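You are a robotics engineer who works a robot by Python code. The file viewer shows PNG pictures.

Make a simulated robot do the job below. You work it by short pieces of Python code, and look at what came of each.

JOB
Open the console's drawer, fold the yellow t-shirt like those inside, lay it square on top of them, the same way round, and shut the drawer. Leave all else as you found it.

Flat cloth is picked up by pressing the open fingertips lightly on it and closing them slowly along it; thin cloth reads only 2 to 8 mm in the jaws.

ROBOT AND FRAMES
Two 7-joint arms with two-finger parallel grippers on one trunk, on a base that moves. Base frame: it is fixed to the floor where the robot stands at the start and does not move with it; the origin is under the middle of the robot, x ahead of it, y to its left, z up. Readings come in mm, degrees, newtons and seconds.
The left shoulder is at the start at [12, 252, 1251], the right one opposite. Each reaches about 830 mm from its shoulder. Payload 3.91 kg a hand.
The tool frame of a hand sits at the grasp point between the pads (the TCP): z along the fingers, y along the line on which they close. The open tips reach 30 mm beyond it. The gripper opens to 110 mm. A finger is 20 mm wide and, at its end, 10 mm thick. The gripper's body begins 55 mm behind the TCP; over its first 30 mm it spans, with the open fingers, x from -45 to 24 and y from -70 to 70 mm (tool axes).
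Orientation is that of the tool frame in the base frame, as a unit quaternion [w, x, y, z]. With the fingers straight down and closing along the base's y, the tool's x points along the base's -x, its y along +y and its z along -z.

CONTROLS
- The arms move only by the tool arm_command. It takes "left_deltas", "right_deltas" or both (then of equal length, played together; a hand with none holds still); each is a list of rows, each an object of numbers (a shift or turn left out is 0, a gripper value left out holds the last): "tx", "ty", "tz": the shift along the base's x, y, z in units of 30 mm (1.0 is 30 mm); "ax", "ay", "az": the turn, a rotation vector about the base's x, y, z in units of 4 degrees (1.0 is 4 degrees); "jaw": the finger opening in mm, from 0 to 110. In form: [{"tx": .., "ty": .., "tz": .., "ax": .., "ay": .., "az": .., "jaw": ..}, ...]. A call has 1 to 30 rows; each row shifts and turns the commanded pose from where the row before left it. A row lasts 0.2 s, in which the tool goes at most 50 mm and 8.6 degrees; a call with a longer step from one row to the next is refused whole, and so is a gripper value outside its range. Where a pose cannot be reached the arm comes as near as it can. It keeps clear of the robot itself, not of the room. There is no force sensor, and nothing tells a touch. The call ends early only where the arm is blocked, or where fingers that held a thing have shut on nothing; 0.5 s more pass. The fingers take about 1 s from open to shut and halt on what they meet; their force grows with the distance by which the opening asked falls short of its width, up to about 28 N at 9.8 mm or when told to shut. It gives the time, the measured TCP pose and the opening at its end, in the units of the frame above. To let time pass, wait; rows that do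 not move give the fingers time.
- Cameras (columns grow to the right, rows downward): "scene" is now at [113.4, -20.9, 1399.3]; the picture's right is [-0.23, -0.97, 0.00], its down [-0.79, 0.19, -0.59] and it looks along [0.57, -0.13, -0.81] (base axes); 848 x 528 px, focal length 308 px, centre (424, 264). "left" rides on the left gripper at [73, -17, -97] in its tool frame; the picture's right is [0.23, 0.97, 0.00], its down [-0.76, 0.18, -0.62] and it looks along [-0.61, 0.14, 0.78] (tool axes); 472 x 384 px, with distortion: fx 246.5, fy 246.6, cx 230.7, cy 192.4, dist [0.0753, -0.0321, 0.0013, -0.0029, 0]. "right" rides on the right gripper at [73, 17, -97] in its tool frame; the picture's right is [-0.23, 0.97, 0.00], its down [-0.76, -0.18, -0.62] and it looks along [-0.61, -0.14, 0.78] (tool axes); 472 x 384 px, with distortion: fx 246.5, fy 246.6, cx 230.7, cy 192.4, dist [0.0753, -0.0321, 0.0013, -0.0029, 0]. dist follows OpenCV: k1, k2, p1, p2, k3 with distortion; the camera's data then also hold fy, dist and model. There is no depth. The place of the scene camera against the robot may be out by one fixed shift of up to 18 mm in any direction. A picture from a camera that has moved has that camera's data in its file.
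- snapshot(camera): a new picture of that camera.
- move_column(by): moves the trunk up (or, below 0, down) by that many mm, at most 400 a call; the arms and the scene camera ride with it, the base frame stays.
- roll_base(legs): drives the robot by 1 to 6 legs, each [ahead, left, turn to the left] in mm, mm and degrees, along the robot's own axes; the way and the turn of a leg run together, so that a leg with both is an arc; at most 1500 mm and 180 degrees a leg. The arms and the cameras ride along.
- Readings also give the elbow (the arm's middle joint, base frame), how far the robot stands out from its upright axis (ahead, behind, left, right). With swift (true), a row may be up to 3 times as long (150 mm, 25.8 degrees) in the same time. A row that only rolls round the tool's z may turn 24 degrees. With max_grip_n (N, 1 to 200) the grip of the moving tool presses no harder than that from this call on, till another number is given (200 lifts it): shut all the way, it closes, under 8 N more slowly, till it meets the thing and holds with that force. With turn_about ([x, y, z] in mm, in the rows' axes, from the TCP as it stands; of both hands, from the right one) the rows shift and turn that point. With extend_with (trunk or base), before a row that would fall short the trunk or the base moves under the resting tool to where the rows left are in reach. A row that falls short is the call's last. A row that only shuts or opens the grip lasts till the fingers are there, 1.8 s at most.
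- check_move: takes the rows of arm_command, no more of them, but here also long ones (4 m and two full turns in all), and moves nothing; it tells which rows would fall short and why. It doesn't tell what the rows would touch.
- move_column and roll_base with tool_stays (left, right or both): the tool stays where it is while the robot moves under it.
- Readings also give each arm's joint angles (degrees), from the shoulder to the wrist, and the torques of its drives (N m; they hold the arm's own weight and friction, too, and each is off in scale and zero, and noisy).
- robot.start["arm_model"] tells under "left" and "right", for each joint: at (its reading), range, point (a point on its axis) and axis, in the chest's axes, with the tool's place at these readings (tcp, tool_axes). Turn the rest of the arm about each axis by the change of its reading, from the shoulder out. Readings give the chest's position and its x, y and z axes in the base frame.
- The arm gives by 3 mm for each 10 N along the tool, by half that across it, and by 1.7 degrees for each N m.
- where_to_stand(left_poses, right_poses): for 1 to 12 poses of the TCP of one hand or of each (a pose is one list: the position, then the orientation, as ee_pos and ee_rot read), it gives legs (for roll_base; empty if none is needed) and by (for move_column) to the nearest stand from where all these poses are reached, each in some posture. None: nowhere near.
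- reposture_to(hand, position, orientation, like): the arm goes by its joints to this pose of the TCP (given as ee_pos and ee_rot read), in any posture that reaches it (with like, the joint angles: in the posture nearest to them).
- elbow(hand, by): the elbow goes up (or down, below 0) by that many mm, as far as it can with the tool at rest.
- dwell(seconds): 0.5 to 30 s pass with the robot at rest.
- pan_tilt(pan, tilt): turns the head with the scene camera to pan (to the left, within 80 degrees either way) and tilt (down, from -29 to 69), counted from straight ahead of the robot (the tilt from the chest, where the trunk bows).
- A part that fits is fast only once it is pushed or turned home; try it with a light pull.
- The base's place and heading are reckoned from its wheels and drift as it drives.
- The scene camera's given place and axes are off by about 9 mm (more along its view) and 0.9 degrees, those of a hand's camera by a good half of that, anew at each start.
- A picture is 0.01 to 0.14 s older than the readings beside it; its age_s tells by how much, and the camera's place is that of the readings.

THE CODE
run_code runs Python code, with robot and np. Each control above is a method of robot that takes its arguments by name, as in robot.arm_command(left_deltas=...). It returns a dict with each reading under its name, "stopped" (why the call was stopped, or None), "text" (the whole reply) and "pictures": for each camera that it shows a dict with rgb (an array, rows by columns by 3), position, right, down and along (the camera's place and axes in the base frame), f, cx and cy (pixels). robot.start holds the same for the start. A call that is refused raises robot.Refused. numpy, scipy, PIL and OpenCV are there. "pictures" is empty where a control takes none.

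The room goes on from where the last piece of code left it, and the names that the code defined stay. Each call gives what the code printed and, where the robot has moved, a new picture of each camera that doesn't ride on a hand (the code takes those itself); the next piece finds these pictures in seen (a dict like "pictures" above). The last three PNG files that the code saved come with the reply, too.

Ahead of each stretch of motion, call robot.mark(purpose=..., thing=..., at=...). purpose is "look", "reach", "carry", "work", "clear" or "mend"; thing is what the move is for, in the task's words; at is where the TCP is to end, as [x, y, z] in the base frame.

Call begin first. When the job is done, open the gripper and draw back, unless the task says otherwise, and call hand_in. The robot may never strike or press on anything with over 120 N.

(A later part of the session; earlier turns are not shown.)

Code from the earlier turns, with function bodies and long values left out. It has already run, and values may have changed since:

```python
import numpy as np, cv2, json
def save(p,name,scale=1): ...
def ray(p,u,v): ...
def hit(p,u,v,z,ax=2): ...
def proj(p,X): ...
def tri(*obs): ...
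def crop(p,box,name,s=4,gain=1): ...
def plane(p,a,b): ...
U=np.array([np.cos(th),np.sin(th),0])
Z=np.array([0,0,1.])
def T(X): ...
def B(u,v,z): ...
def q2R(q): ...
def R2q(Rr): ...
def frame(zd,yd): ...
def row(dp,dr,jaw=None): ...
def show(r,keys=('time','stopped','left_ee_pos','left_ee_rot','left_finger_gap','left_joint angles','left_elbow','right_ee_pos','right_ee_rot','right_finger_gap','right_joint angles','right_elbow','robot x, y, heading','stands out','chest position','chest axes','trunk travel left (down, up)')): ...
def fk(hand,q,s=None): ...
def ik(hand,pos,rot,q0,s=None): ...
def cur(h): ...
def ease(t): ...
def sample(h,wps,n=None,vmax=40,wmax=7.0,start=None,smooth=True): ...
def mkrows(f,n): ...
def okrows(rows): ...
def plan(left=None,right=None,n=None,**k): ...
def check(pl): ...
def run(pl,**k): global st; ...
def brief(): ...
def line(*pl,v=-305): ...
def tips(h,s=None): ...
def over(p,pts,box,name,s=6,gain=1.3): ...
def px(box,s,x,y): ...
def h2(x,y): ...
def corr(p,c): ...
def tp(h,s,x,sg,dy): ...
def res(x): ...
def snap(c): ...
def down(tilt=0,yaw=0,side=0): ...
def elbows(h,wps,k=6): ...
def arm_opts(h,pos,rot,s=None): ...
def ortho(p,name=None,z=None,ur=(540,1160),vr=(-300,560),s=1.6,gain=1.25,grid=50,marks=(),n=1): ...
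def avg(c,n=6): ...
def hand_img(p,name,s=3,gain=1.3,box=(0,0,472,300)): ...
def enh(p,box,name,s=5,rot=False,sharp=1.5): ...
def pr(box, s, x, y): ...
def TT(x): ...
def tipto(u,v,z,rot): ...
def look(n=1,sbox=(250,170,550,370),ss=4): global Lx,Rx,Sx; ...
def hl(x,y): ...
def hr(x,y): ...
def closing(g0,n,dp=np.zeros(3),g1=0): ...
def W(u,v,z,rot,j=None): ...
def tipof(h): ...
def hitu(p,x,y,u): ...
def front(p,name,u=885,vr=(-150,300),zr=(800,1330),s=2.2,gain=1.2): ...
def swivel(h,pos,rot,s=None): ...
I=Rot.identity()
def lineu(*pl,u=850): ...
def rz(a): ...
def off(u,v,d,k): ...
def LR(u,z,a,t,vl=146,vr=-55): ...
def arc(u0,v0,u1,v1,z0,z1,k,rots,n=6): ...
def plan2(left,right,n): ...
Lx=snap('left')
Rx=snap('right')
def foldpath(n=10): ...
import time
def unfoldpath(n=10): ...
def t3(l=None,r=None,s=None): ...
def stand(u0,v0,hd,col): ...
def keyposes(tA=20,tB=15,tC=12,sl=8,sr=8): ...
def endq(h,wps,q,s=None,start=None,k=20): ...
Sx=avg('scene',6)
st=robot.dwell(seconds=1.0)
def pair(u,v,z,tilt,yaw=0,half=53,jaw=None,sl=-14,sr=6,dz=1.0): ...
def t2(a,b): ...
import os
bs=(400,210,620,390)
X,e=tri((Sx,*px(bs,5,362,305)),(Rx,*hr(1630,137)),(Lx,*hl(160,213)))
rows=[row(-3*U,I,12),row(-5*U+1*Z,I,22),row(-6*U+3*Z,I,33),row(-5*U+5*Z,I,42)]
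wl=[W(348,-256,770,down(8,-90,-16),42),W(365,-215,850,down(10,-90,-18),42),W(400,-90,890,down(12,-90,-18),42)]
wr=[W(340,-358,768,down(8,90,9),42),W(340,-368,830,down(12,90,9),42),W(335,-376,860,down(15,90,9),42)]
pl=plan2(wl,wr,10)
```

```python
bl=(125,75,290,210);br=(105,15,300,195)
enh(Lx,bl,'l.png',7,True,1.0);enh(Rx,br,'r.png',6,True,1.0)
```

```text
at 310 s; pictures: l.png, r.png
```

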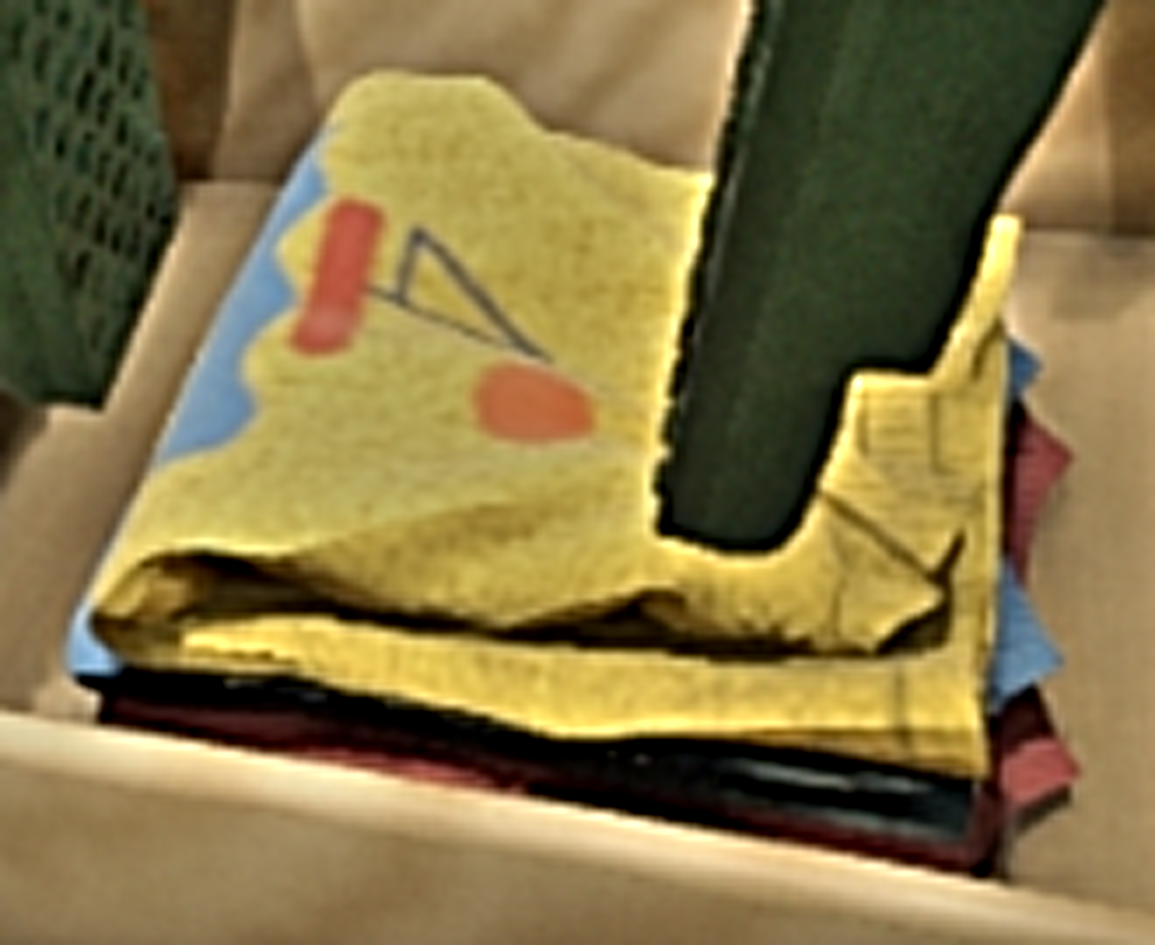

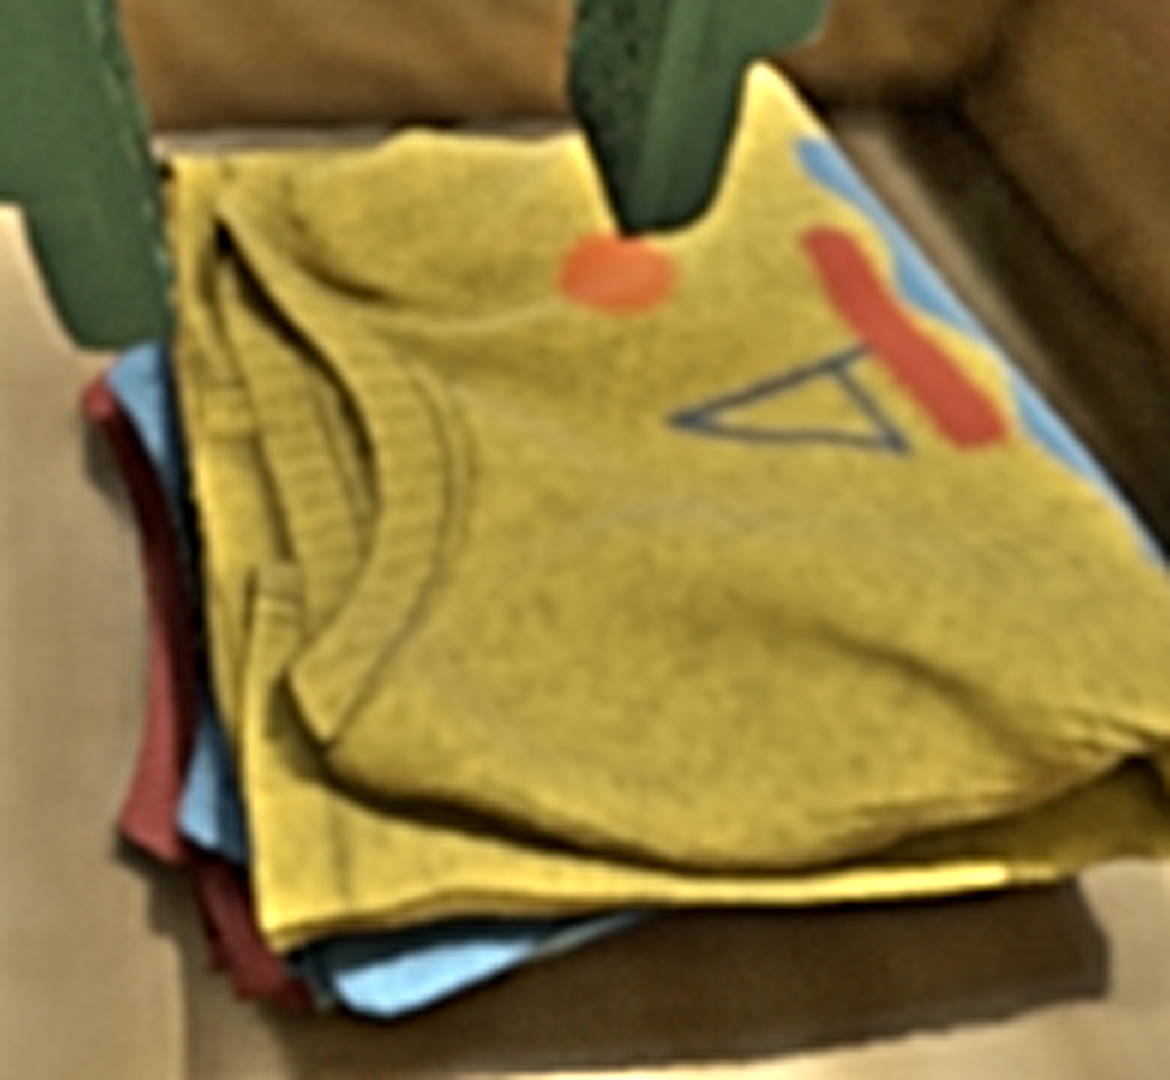

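```python
bs=(410,225,570,365)
def t3(nm,l=None,r=None,s=None,rh=None):
    o=[]
    if l:o.append((Lx,*pr(bl,7,*l)))
    if r:o.append((Rx,*pr(br,6,*r)))
    if rh:o.append((Rx,*hr(*rh)))
    if s:o.append((Sx,*px(bs,7,*s)))
    X,e=tri(*o);print(nm,T(X).round(),e)
t3('hem L',(985,775),(172,160),(485,780))
t3('hem R',(1012,218),(272,945),(932,592))
t3('collar L',(940,595),(220,205),(550,700))
t3('collar R',None,(292,680),(858,578))
t3('neck seam',None,(470,470),(670,532))
t3('mast tip',(550,360),(668,422),(563,418))
t3('sail',(418,230),(908,450),(578,283))
t3('far L top',(170,552),(762,65),(245,345))
t3('far R top',(385,70),None,(680,142),(1708,447))
t3('blue collar L',(1062,660),(105,375),(612,798))
t3('blue collar R',(1042,365),(180,825),(865,668))
print('far L extreme',[T(hit(Lx,*pr(bl,7,92,610),z)).round() for z in (698,704,710)],'blue far L',[T(hit(Lx,*pr(bl,7,68,655),z)).round() for z in (672,678)])
print('far mid (L cam)',[T(hit(Lx,*pr(bl,7,215,335),z)).round() for z in (705,715)],'(R cam)',[T(hit(Rx,*pr(br,6,1010,360),z)).round() for z in (705,715,722)])
print('far R (R cam)',[T(hit(Rx,*hr(1712,452),z)).round() for z in (712,720)],'R low',T(hit(Rx,*hr(1690,490),695)).round(),'R side mid',T(hit(Rx,*hr(1560,508),693)).round())
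print('L side',[T(hit(Lx,*pr(bl,7,*q),690)).round() for q in ((200,660),(550,735),(985,775))])
```

```text
hem L [ 353. -215.  699.] [2.5, 2.8, 0.9]
hem R [ 347. -388.  701.] [1.5, 1.0, 2.0]
collar L [ 361. -243.  714.] [1.8, 0.2, 1.8]
collar R [ 355. -356.  719.] [1.0, 1.0]
neck seam [ 402. -315.  708.] [0.8, 0.8]
mast tip [ 453. -307.  708.] [1.4, 1.3, 2.3]
sail [ 491. -332.  727.] [0.8, 0.7, 1.3]
far L top [ 514. -214.  727.] [4.3, 0.9, 4.5]
far R top [ 521. -395.  737.] [3.6, 1.0, 4.2]
blue collar L [ 336. -260.  678.] [2.0, 1.0, 2.3]
blue collar R [ 339. -360.  678.] [1.2, 0.3, 1.0]
far L extreme [array([ 538., -222.,  698.]), array([ 534., -217.,  704.]), array([ 530., -212.,  710.])] blue far L [array([ 555., -230.,  672.]), array([ 551., -225.,  678.])]
far mid (L cam) [array([ 543., -310.,  705.]), array([ 536., -298.,  715.])] (R cam) [array([ 551., -299.,  705.]), array([ 541., -306.,  715.]), array([ 534., -310.,  722.])]
far R (R cam) [array([ 546., -391.,  712.]), array([ 538., -393.,  720.])] R low [ 532. -402.  695.] R side mid [ 448. -397.  693.]
L side [array([ 512., -219.,  690.]), array([ 433., -214.,  690.]), array([ 350., -221.,  690.])]
at 310 s; pictures: none, as the robot has not moved
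```

```python
S5=avg('scene',6);b0=(440,290,640,420);crop(S5,b0,'scene.png',6,1.3)
for q in ((1027,545),(1095,310)): print('handle',T(hit(Rx,*hr(*q),708)).round())
for q in ((1068,598),(1163,140)): print('panel top outer edge',T(hit(Rx,*hr(*q),769)).round())
for q in ((1135,598),(1200,140)): print('panel top inner edge',T(hit(Rx,*hr(*q),769)).round())
for q in ((1600,125),(1887,392)): print('console edge',T(hit(Rx,*hr(*q),802)).round())
print(T(fk('right',st['right_joint angles'])[2][1]),T(fk('left',st['left_joint angles'])[2][1]))
for h,v,tl,yaw,sd in (('right',-300,28,90,5),('right',-300,28,90,-10),('right',-260,28,90,-10),('right',-260,25,60,-15),('left',-230,30,-90,-25),('left',-260,35,-90,-30)):
    Rr=down(tl,yaw,sd)
    w=[W(260,(v+tipof(h)[1])/2,830,down(20,yaw,sd)),W(205,v,790,Rr),W(215,v,750,Rr),W(400,v,748,Rr),W(575,v,748,down(tl+15,yaw,sd))]
    o=endq(h,w,np.array(st[h+'_joint angles']),k=24)
    print(h,v,tl,yaw,sd,' '.join('[%.0f e%.0f %.0f]'%(x[2][1],x[1],x[0][3]) for x in o[::3]))
```

```text
handle [ 206. -370.  708.]
handle [ 207. -251.  708.]
panel top outer edge [ 240. -410.  769.]
panel top outer edge [ 238. -166.  769.]
panel top inner edge [ 258. -414.  769.]
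panel top inner edge [ 259. -164.  769.]
console edge [ 559. -170.  802.]
console edge [ 570. -408.  802.]
[ -75. -164. 1220.] [ 163.  280. 1220.]
right -300 28 90 5 [-468 e0 100] [-473 e0 116] [-468 e0 128] [-454 e0 121] [-448 e0 115] [-431 e0 102] [-406 e0 87] [-375 e0 71] [-326 e0 49]
right -300 28 90 -10 [-468 e0 100] [-470 e0 118] [-464 e0 131] [-449 e0 127] [-441 e0 119] [-422 e0 106] [-396 e0 91] [-365 e0 75] [-318 e0 53]
right -260 28 90 -10 [-468 e0 100] [-468 e0 120] [-457 e0 133] [-439 e0 131] [-428 e0 122] [-409 e0 109] [-382 e0 93] [-351 e0 78] [-305 e0 56]
right -260 25 60 -15 [-468 e0 100] [-468 e0 114] [-456 e0 126] [-438 e0 135] [-421 e0 125] [-403 e0 114] [-371 e0 95] [-340 e0 78] [-291 e0 54]
left -230 30 -90 -25 [267 e0 119] [226 e0 120] [176 e0 113] [101 e0 92] [103 e0 81] [122 e0 82] [139 e0 77] [133 e0 66] [110 e0 47]
left -260 35 -90 -30 [267 e0 119] [228 e0 120] [181 e0 112] [95 e0 88] [84 e0 72] [101 e0 73] [116 e0 70] [106 e0 57] [67 e0 30]
at 310 s; pictures: scene.png
```

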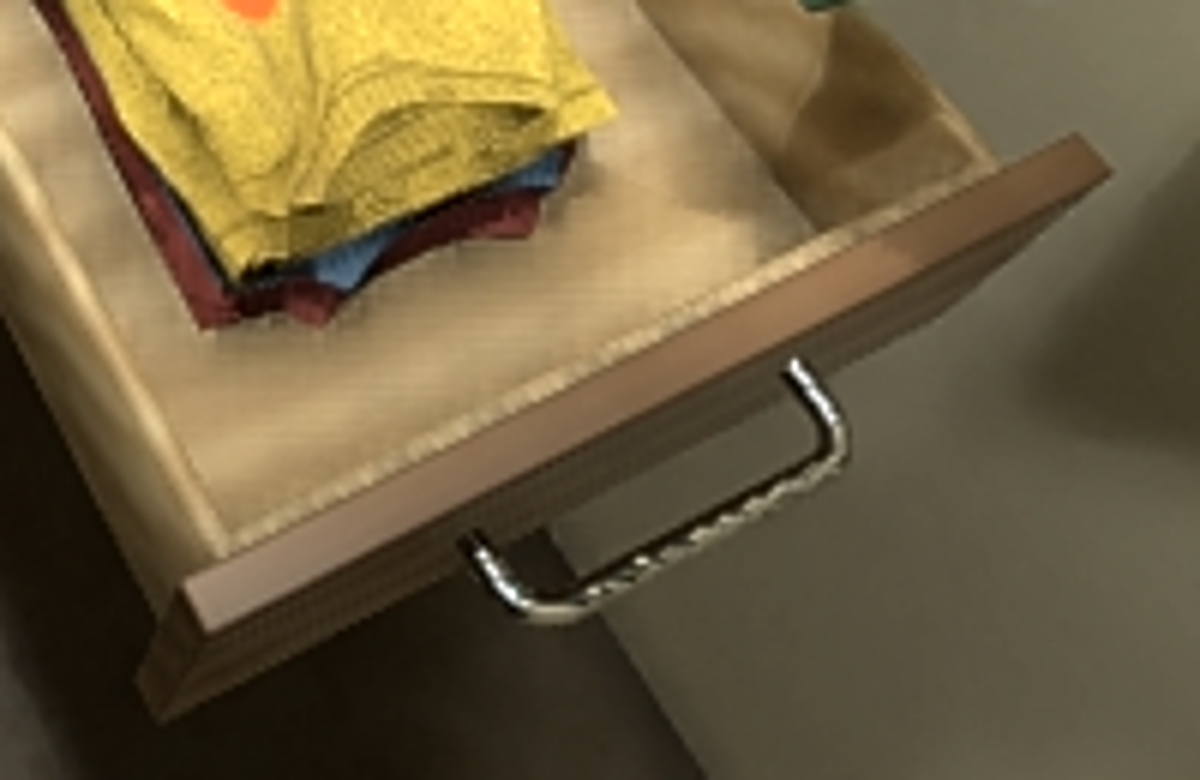

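```python
PL=down(35,-90,-28)
wl=[W(320,-150,875,down(19,-90,-21),30),W(238,-218,835,down(28,-90,-25),12),W(208,-250,786,PL,0),W(219,-255,749,PL,0)]
robot.mark(purpose='reach',thing="console's drawer front",at=[float(x) for x in wl[-1][0]])
pl=plan(left=wl,vmax=32);print(check(pl));elbows('left',wl,4)
run(pl);brief();print(tipof('left'))
look(2,(400,230,660,430),4)
```

```text
(12, "left hand would fall short: row 10, 11 (row 10: the arm would meet the robot's body; short by 24.0 mm and 3.0 degrees; no clear posture reaches the last pose from here; it does with the base -71.0 mm ahead and -71.0 to the left; it does with the tool turned by [-3.0, 13.0, -7.0] degrees about the base axes; with extend_with the robot looks for a place from which the rows are in reach)")
   left [394. -81. 918.] [ 70.  26. -74. 119.  42. -91.  22.] 0.0 elb [ 445.  267. 1040.]
   left [ 327. -128.  906.] [ 68.  14. -81. 117.  29. -97.  32.] 0.0 elb [ 416.  201. 1017.]
   left [ 263. -175.  884.] [  65.    0.  -89.  108.   17. -100.   40.] 0.0 elb [369. 137. 999.]
   left [ 208. -221.  843.] [ 61. -12. -98.  92.   6. -98.  47.] 0.0 elb [308.  88. 988.]
   left [ 202. -243.  771.] [  55.  -18. -104.   72.   -1.  -87.   53.] 0.0 elb [266.  76. 976.]
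time: 312.0
left_ee_pos: [244.3, -181.6, 828.5]
left_ee_rot: [0.341, 0.533, 0.771, 0.071]
left_finger_gap: 0.0
left_joint angles: [59.2, -15.0, -100.0, 86.5, 3.9, -96.2, 48.5]
left_joint torques: [9.89, -10.36, 6.56, 7.33, -0.3, 0.02, -0.19]
left_elbow: [269.0, 141.8, 985.0]
left hand out of reach, approached as far as the arm can: row 10 (row 10: the arm would meet the robot's body; short by 24.0 mm and 3.0 degrees)
right_ee_pos: [403.0, -298.7, 888.8]
right_ee_rot: [-0.149, 0.767, -0.623, 0.019]
right_finger_gap: 42.2
right_joint angles: [69.4, 51.5, -65.7, 100.5, 71.8, -71.5, -73.8]
right_joint torques: [14.17, 7.1, 7.11, 2.87, -0.09, 0.28, 0.15]
right_elbow: [80.2, -461.9, 1091.9]
left joints allow a turn about the tool's z of: [20.0, 0.0]
trunk travel left (down, up): [-474.0, 40.0]
robot x, y, heading: [-5.3, 74.2, -15.4]
stands out: [540.0, 280.0, 320.0, 570.0]
chest position: [12.0, 71.8, 1225.1]
chest axes: [[0.9236, -0.2581, -0.2836], [0.2691, 0.9631, -0.0002], [0.2732, -0.0761, 0.9589]]
head pan, tilt: [3.9, 54.9]
t 312.0 stopped None chest [  27.   67. 1225.] base [-5.3, 74.2, -15.4]
left [ 198.8 -230.5  828.5] z [ 0.53 -0.38 -0.76] y [0.85 0.24 0.47] gap 0.0 elb [293.  80. 985.] q [59.2, -15.0, -100.0, 86.5, 3.9, -96.2, 48.5] tq [9.89, -10.36, 6.56, 7.33, -0.3, 0.02, -0.19]
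right [ 328.1 -379.4  888.8] z [ 0.25  0.15 -0.95] y [-0.97  0.03 -0.25] gap 42.2 elb [ -22. -468. 1092.] q [69.4, 51.5, -65.7, 100.5, 71.8, -71.5, -73.8] tq [14.17, 7.1, 7.11, 2.87, -0.09, 0.28, 0.15]
[ 214.75225662 -241.89419692  805.7803975 ]
at 312 s; pictures: scene, hands.png, scene.png
```

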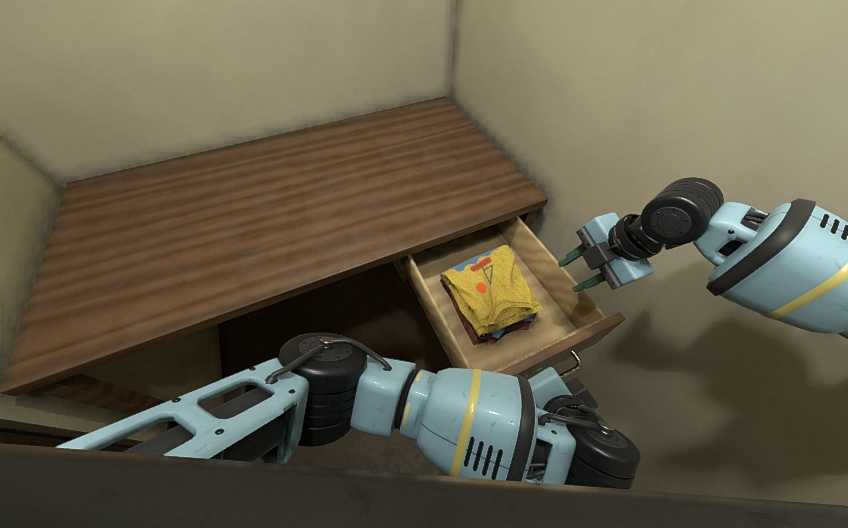

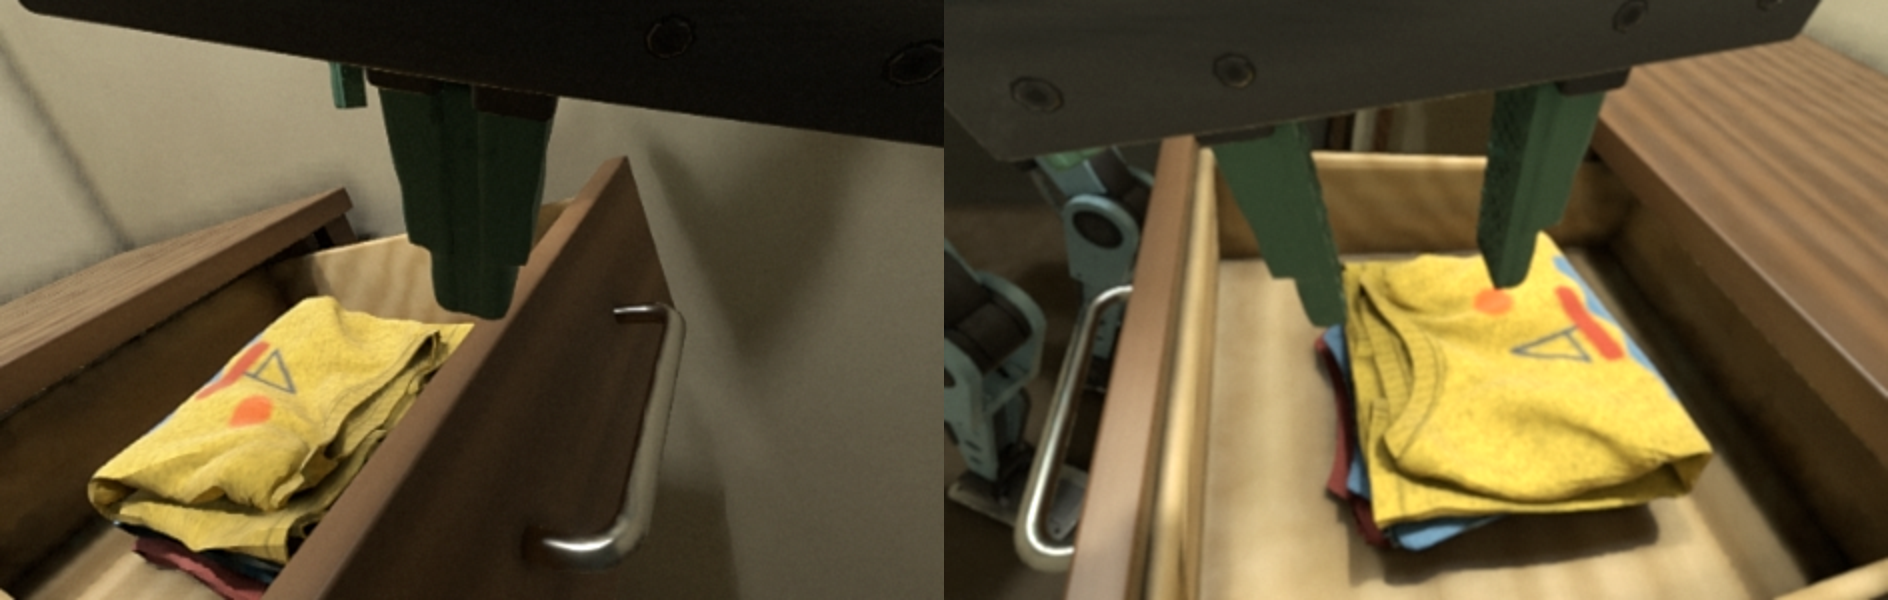

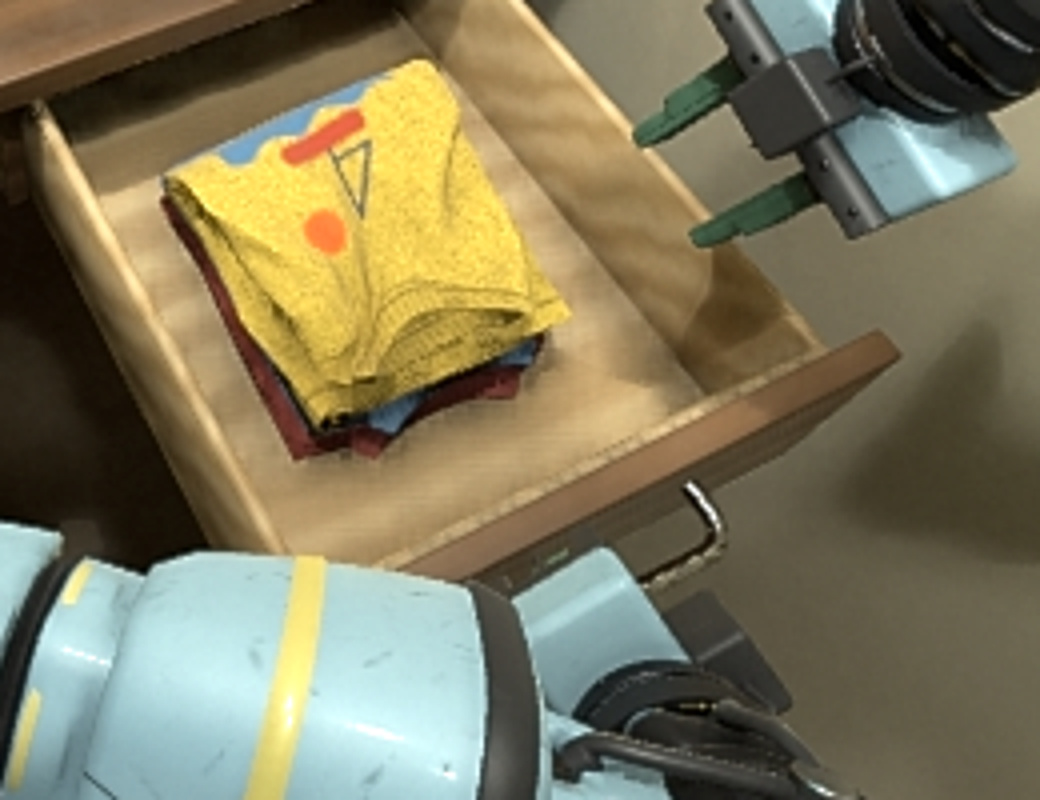

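```python
for tl,sd,v in ((22,-22,-250),(18,-20,-250),(15,-20,-245),(18,-12,-250),(12,-15,-245)):
    w=[W(217,(v-242)/2,780,down((tl+32)/2-3,-90,(sd-26)/2)),W(222,v,750,down(tl,-90,sd))]
    w2=w+[W(260,v,749,down(tl,-90,sd)),W(400,v,748,down(30,-90,-26)),W(575,v,748,down(45,-90,-30))]
    print(tl,sd,v,check(plan(left=w2,n=24))[1][:200])
```

```text
22 -22 -250 every row is in reach
18 -20 -250 every row is in reach
15 -20 -245 every row is in reach
18 -12 -250 left hand would fall short: row 6, 7 (row 6: the arm would meet the robot's body; short by 5.0 mm and 1.0 degrees; another posture of the arm reaches the last pose; with extend_with the robot looks fo
12 -15 -245 every row is in reach
at 312 s; pictures: scene
```

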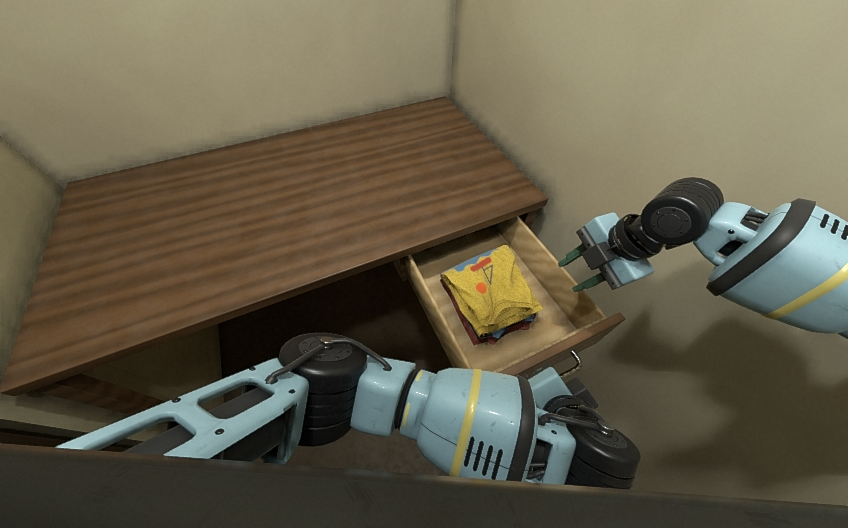

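```python
w=[W(216,-246,780,down(24,-90,-24)),W(221,-250,750,down(20,-90,-22))]
pl=plan(left=w,n=4);n,txt=check(pl);print(txt)
if txt.startswith('every'):
    run(pl);tp=tipof('left');print(tp)
    if np.linalg.norm(tp-np.array([221,-250,750]))<5:
        robot.mark(purpose='work',thing="shut the console's drawer",at=[float(x) for x in W(568,-250,748,down(42,-90,-30))[0]])
        us=[227,234,244,258,276,297,319,341,363,383,398]
        wl=[W(u,-250,749,down(20+(u-221)*22/347,-90,-22-(u-221)*8/347)) for u in us]
        pl=plan2(wl,None,11);n,txt=check(pl);print(txt)
        if txt.startswith('every'): run(pl)
brief();print(tipof('left'))
look(2,(380,190,640,390),4)
```

```text
every row is in reach
[ 220.64847679 -249.5935038   749.88679808]
every row is in reach
t 315.9 stopped None chest [  27.   67. 1225.] base [-5.3, 74.1, -15.4]
left [ 378.3 -240.2  772.7] z [ 0.51 -0.38 -0.78] y [0.86 0.22 0.46] gap 0.0 elb [ 358.  120. 1000.] q [65.1, -3.3, -92.9, 72.3, 10.2, -70.0, 37.2] tq [17.88, -3.13, 7.56, 3.72, -1.41, -1.09, -0.16]
right [ 327.5 -379.8  888.8] z [ 0.25  0.15 -0.95] y [-0.97  0.03 -0.25] gap 42.2 elb [ -23. -468. 1092.] q [69.4, 51.5, -65.7, 100.5, 71.8, -71.5, -73.8] tq [15.12, 6.81, 6.98, 2.56, -0.12, 0.23, 0.13]
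[ 393.49378139 -251.54871123  749.44221563]
at 316 s; pictures: scene, hands.png, scene.png
```

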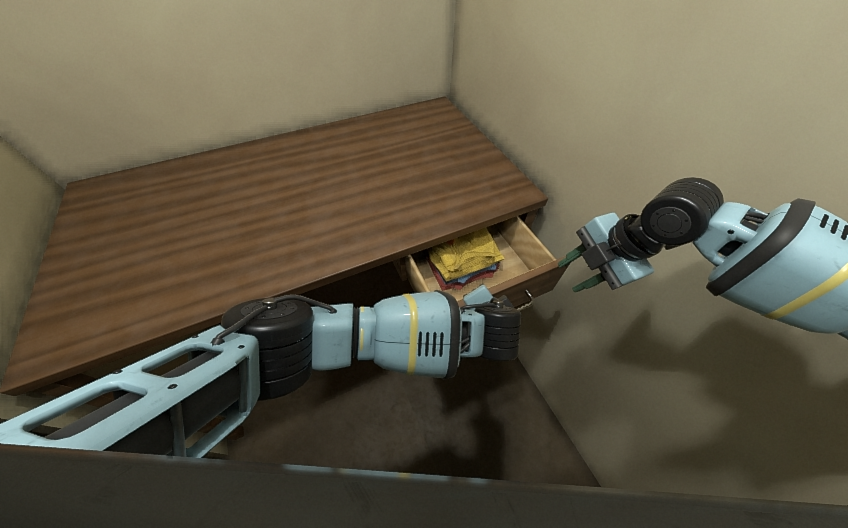

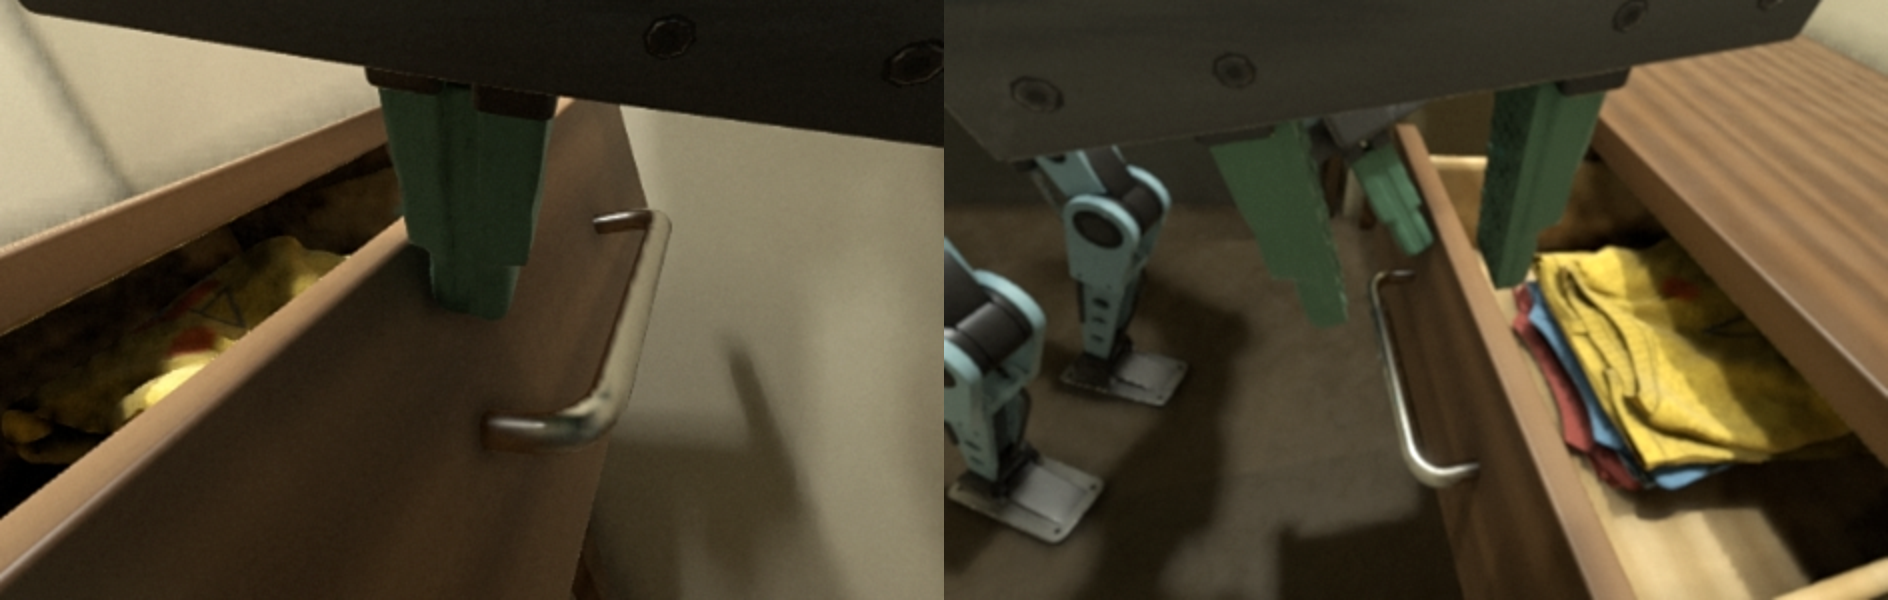

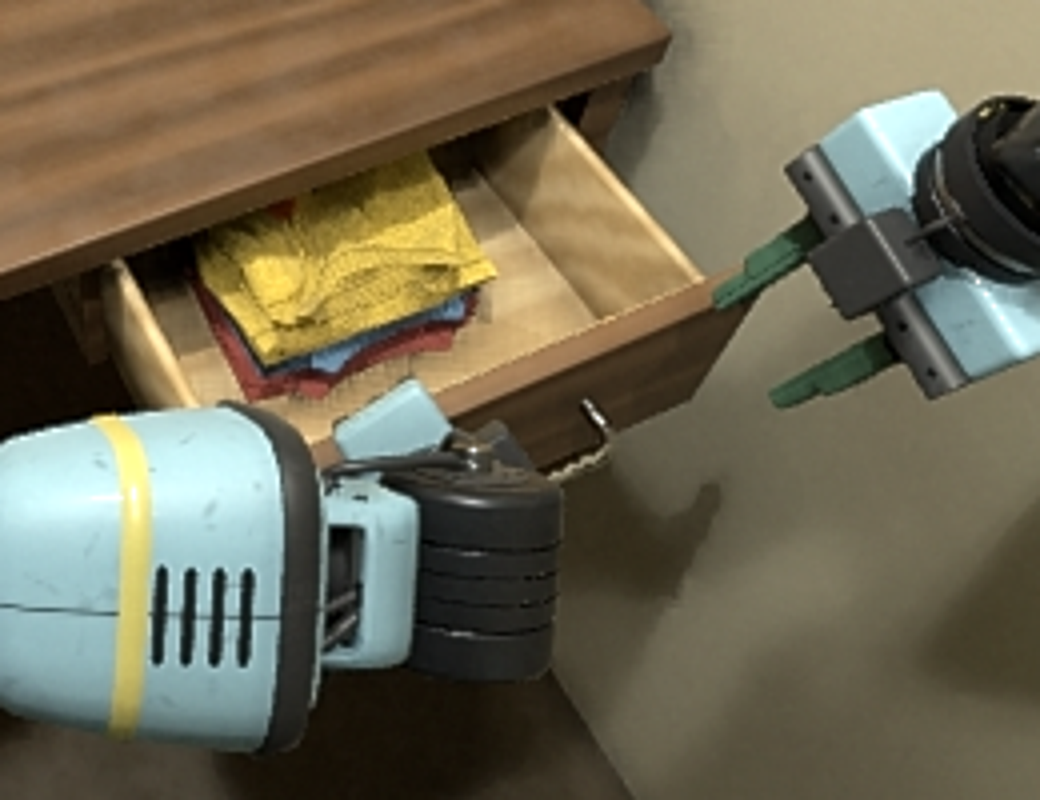

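```python
us=[405,424,446,468,490,510,527,541,550,555]
wl=[W(u,-251,749,down(20+(u-221)*22/347,-90,-22-(u-221)*8/347)) for u in us]
pl=plan2(wl,None,10);n,txt=check(pl);print(txt)
if txt.startswith('every'): run(pl)
brief();print(tipof('left'))
look(3,(380,170,600,340),5)
```

```text
every row is in reach
t 318.2 stopped None chest [  26.   67. 1225.] base [-5.4, 74.1, -15.4]
left [ 534.9 -241.2  769. ] z [ 0.66 -0.38 -0.65] y [0.75 0.33 0.57] gap 0.0 elb [ 371.  108. 1022.] q [69.7, -4.1, -91.1, 48.5, 5.1, -51.2, 38.2] tq [19.44, 0.19, 6.09, 2.01, -0.72, -1.39, -0.14]
right [ 327.4 -379.9  888.9] z [ 0.25  0.15 -0.95] y [-0.97  0.03 -0.25] gap 42.2 elb [ -23. -468. 1092.] q [69.4, 51.5, -65.7, 100.5, 71.8, -71.5, -73.8] tq [14.42, 7.12, 7.23, 2.65, -0.14, 0.24, 0.23]
[ 554.56740029 -252.57803529  749.4507925 ]
at 318 s; pictures: scene, hands.png, scene.png
```

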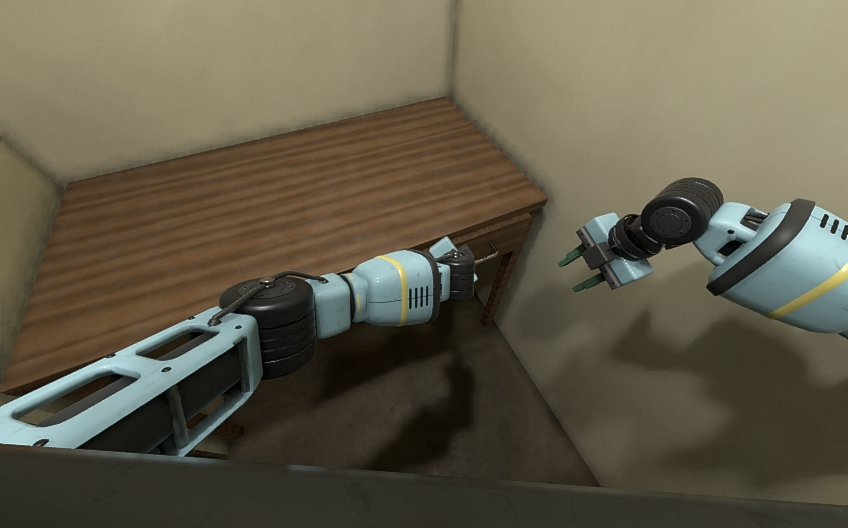

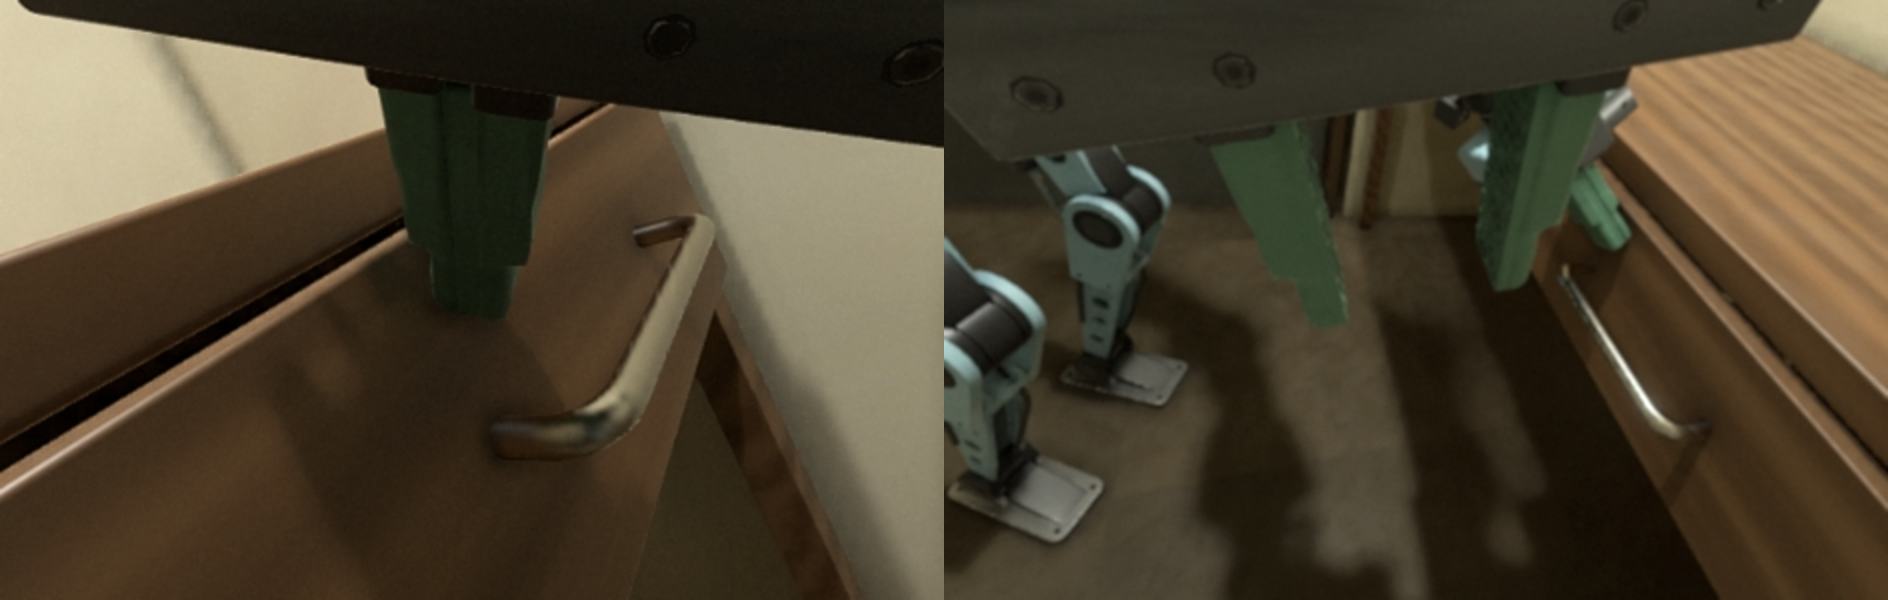

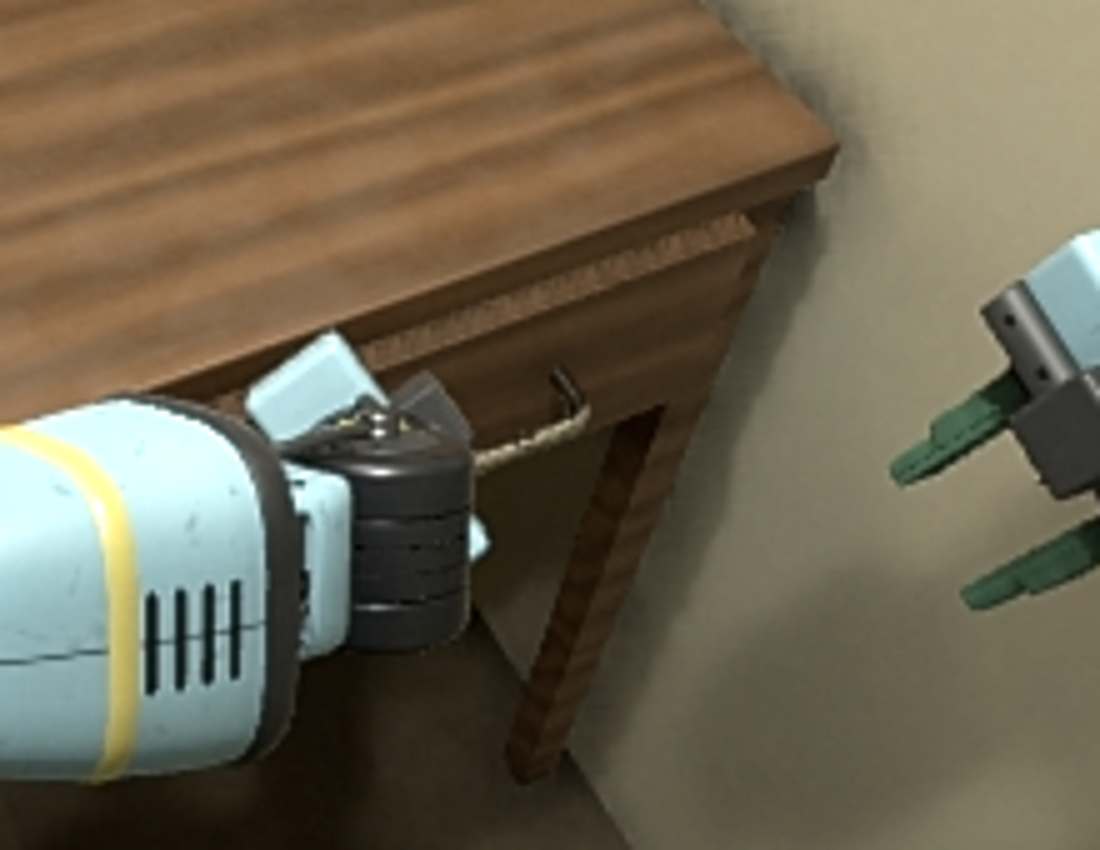

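```python
u0=tipof('left')[0]
run(dict(left_deltas=[row(6*U,I),row(6*U,I),row(5*U,I)]));u1=tipof('left')[0];print(u1-u0,st['left_joint torques'])
for i in range(3):
    if (u1-u0)<(13 if i==0 else 3.6): break
    u0=u1;run(dict(left_deltas=[row(6*U,I)]));u1=tipof('left')[0];print(u1-u0,st['left_joint torques'])
brief();print(tipof('left'))
look(3,(380,170,600,340),5)
```

```text
14.543778356001894 [21.23, 1.15, 5.94, 0.37, -1.25, -1.28, -0.12]
-0.017528498273009063 [26.92, 4.17, 7.52, -1.8, -2.01, -1.2, -0.25]
t 319.9 stopped None chest [  25.   68. 1225.] base [-3.6, 75.2, -15.6]
left [ 549.5 -241.5  769.4] z [ 0.65 -0.38 -0.65] y [0.76 0.33 0.57] gap 0.0 elb [ 369.  103. 1025.] q [70.3, -5.0, -90.2, 44.2, 6.5, -48.0, 36.3] tq [26.92, 4.17, 7.52, -1.8, -2.01, -1.2, -0.25]
right [ 325.5 -379.1  889.6] z [ 0.26  0.15 -0.95] y [-0.97  0.03 -0.26] gap 42.2 elb [ -23. -468. 1092.] q [69.4, 51.5, -65.7, 100.5, 71.8, -71.5, -73.8] tq [14.8, 7.0, 6.75, 2.55, -0.08, 0.19, 0.24]
[ 569.09365015 -252.85957381  749.78403864]
at 320 s; pictures: scene, hands.png, scene.png
```

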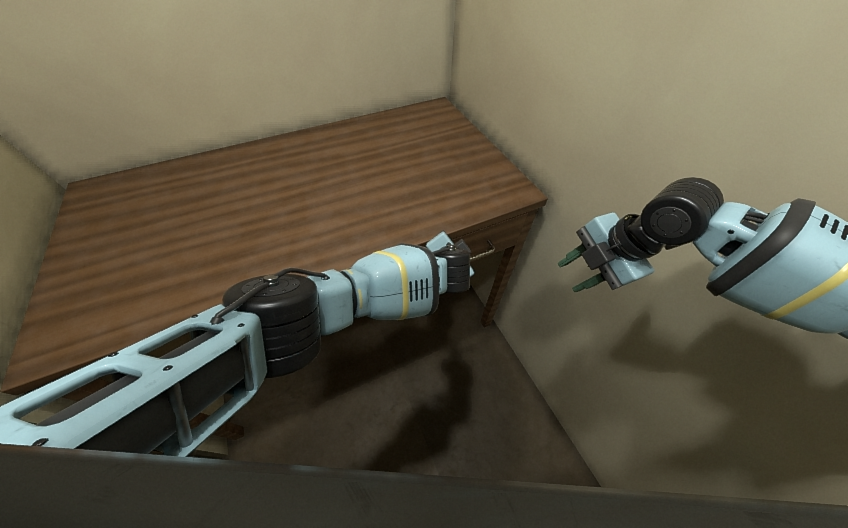

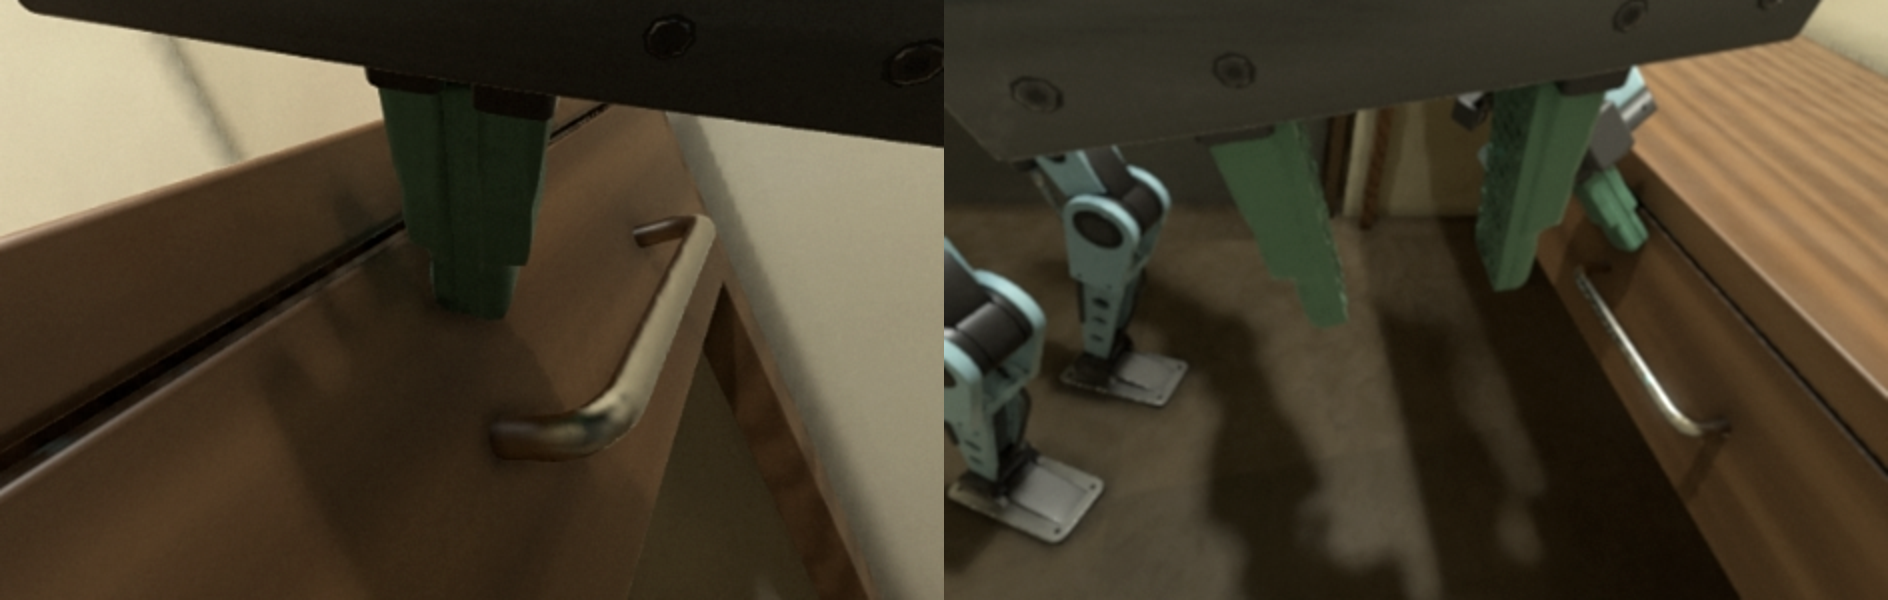

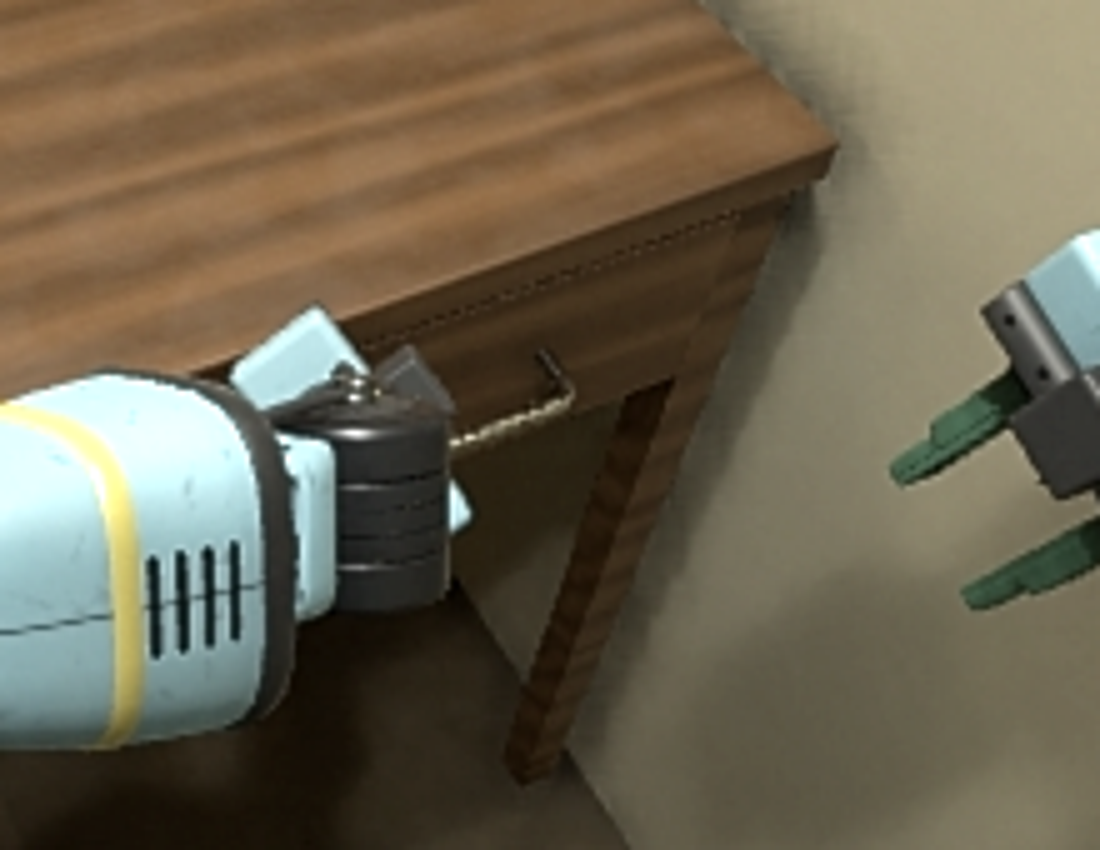

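```python
wl=[W(530,-251,756,down(40,-90,-29),0),W(470,-225,795,down(33,-90,-26),25),W(420,-170,840,down(25,-90,-22),60)]
robot.mark(purpose='clear',thing="console's drawer",at=[float(x) for x in wl[-1][0]])
pl=plan(left=wl);n,txt=check(pl);print(txt)
if txt.startswith('every'): run(pl)
brief();time.sleep(1.5)
look(4,(360,170,600,340),5)
```

```text
every row is in reach
t 321.5 stopped None chest [  27.   67. 1225.] base [-3.4, 75.1, -15.6]
left [ 420.4 -156.8  863.6] z [ 0.44 -0.34 -0.83] y [0.9  0.17 0.41] gap 59.5 elb [ 436.  199. 1043.] q [74.0, 14.9, -88.3, 100.3, 25.0, -81.6, 31.6] tq [15.84, -3.93, 8.55, 5.88, -0.27, -0.02, -0.16]
right [ 327.7 -379.5  888.4] z [ 0.25  0.15 -0.95] y [-0.97  0.03 -0.25] gap 42.2 elb [ -23. -468. 1091.] q [69.4, 51.5, -65.7, 100.5, 71.8, -71.5, -73.8] tq [14.95, 7.25, 6.94, 2.7, -0.13, 0.13, 0.27]
at 321 s; pictures: scene, hands.png, scene.png
```

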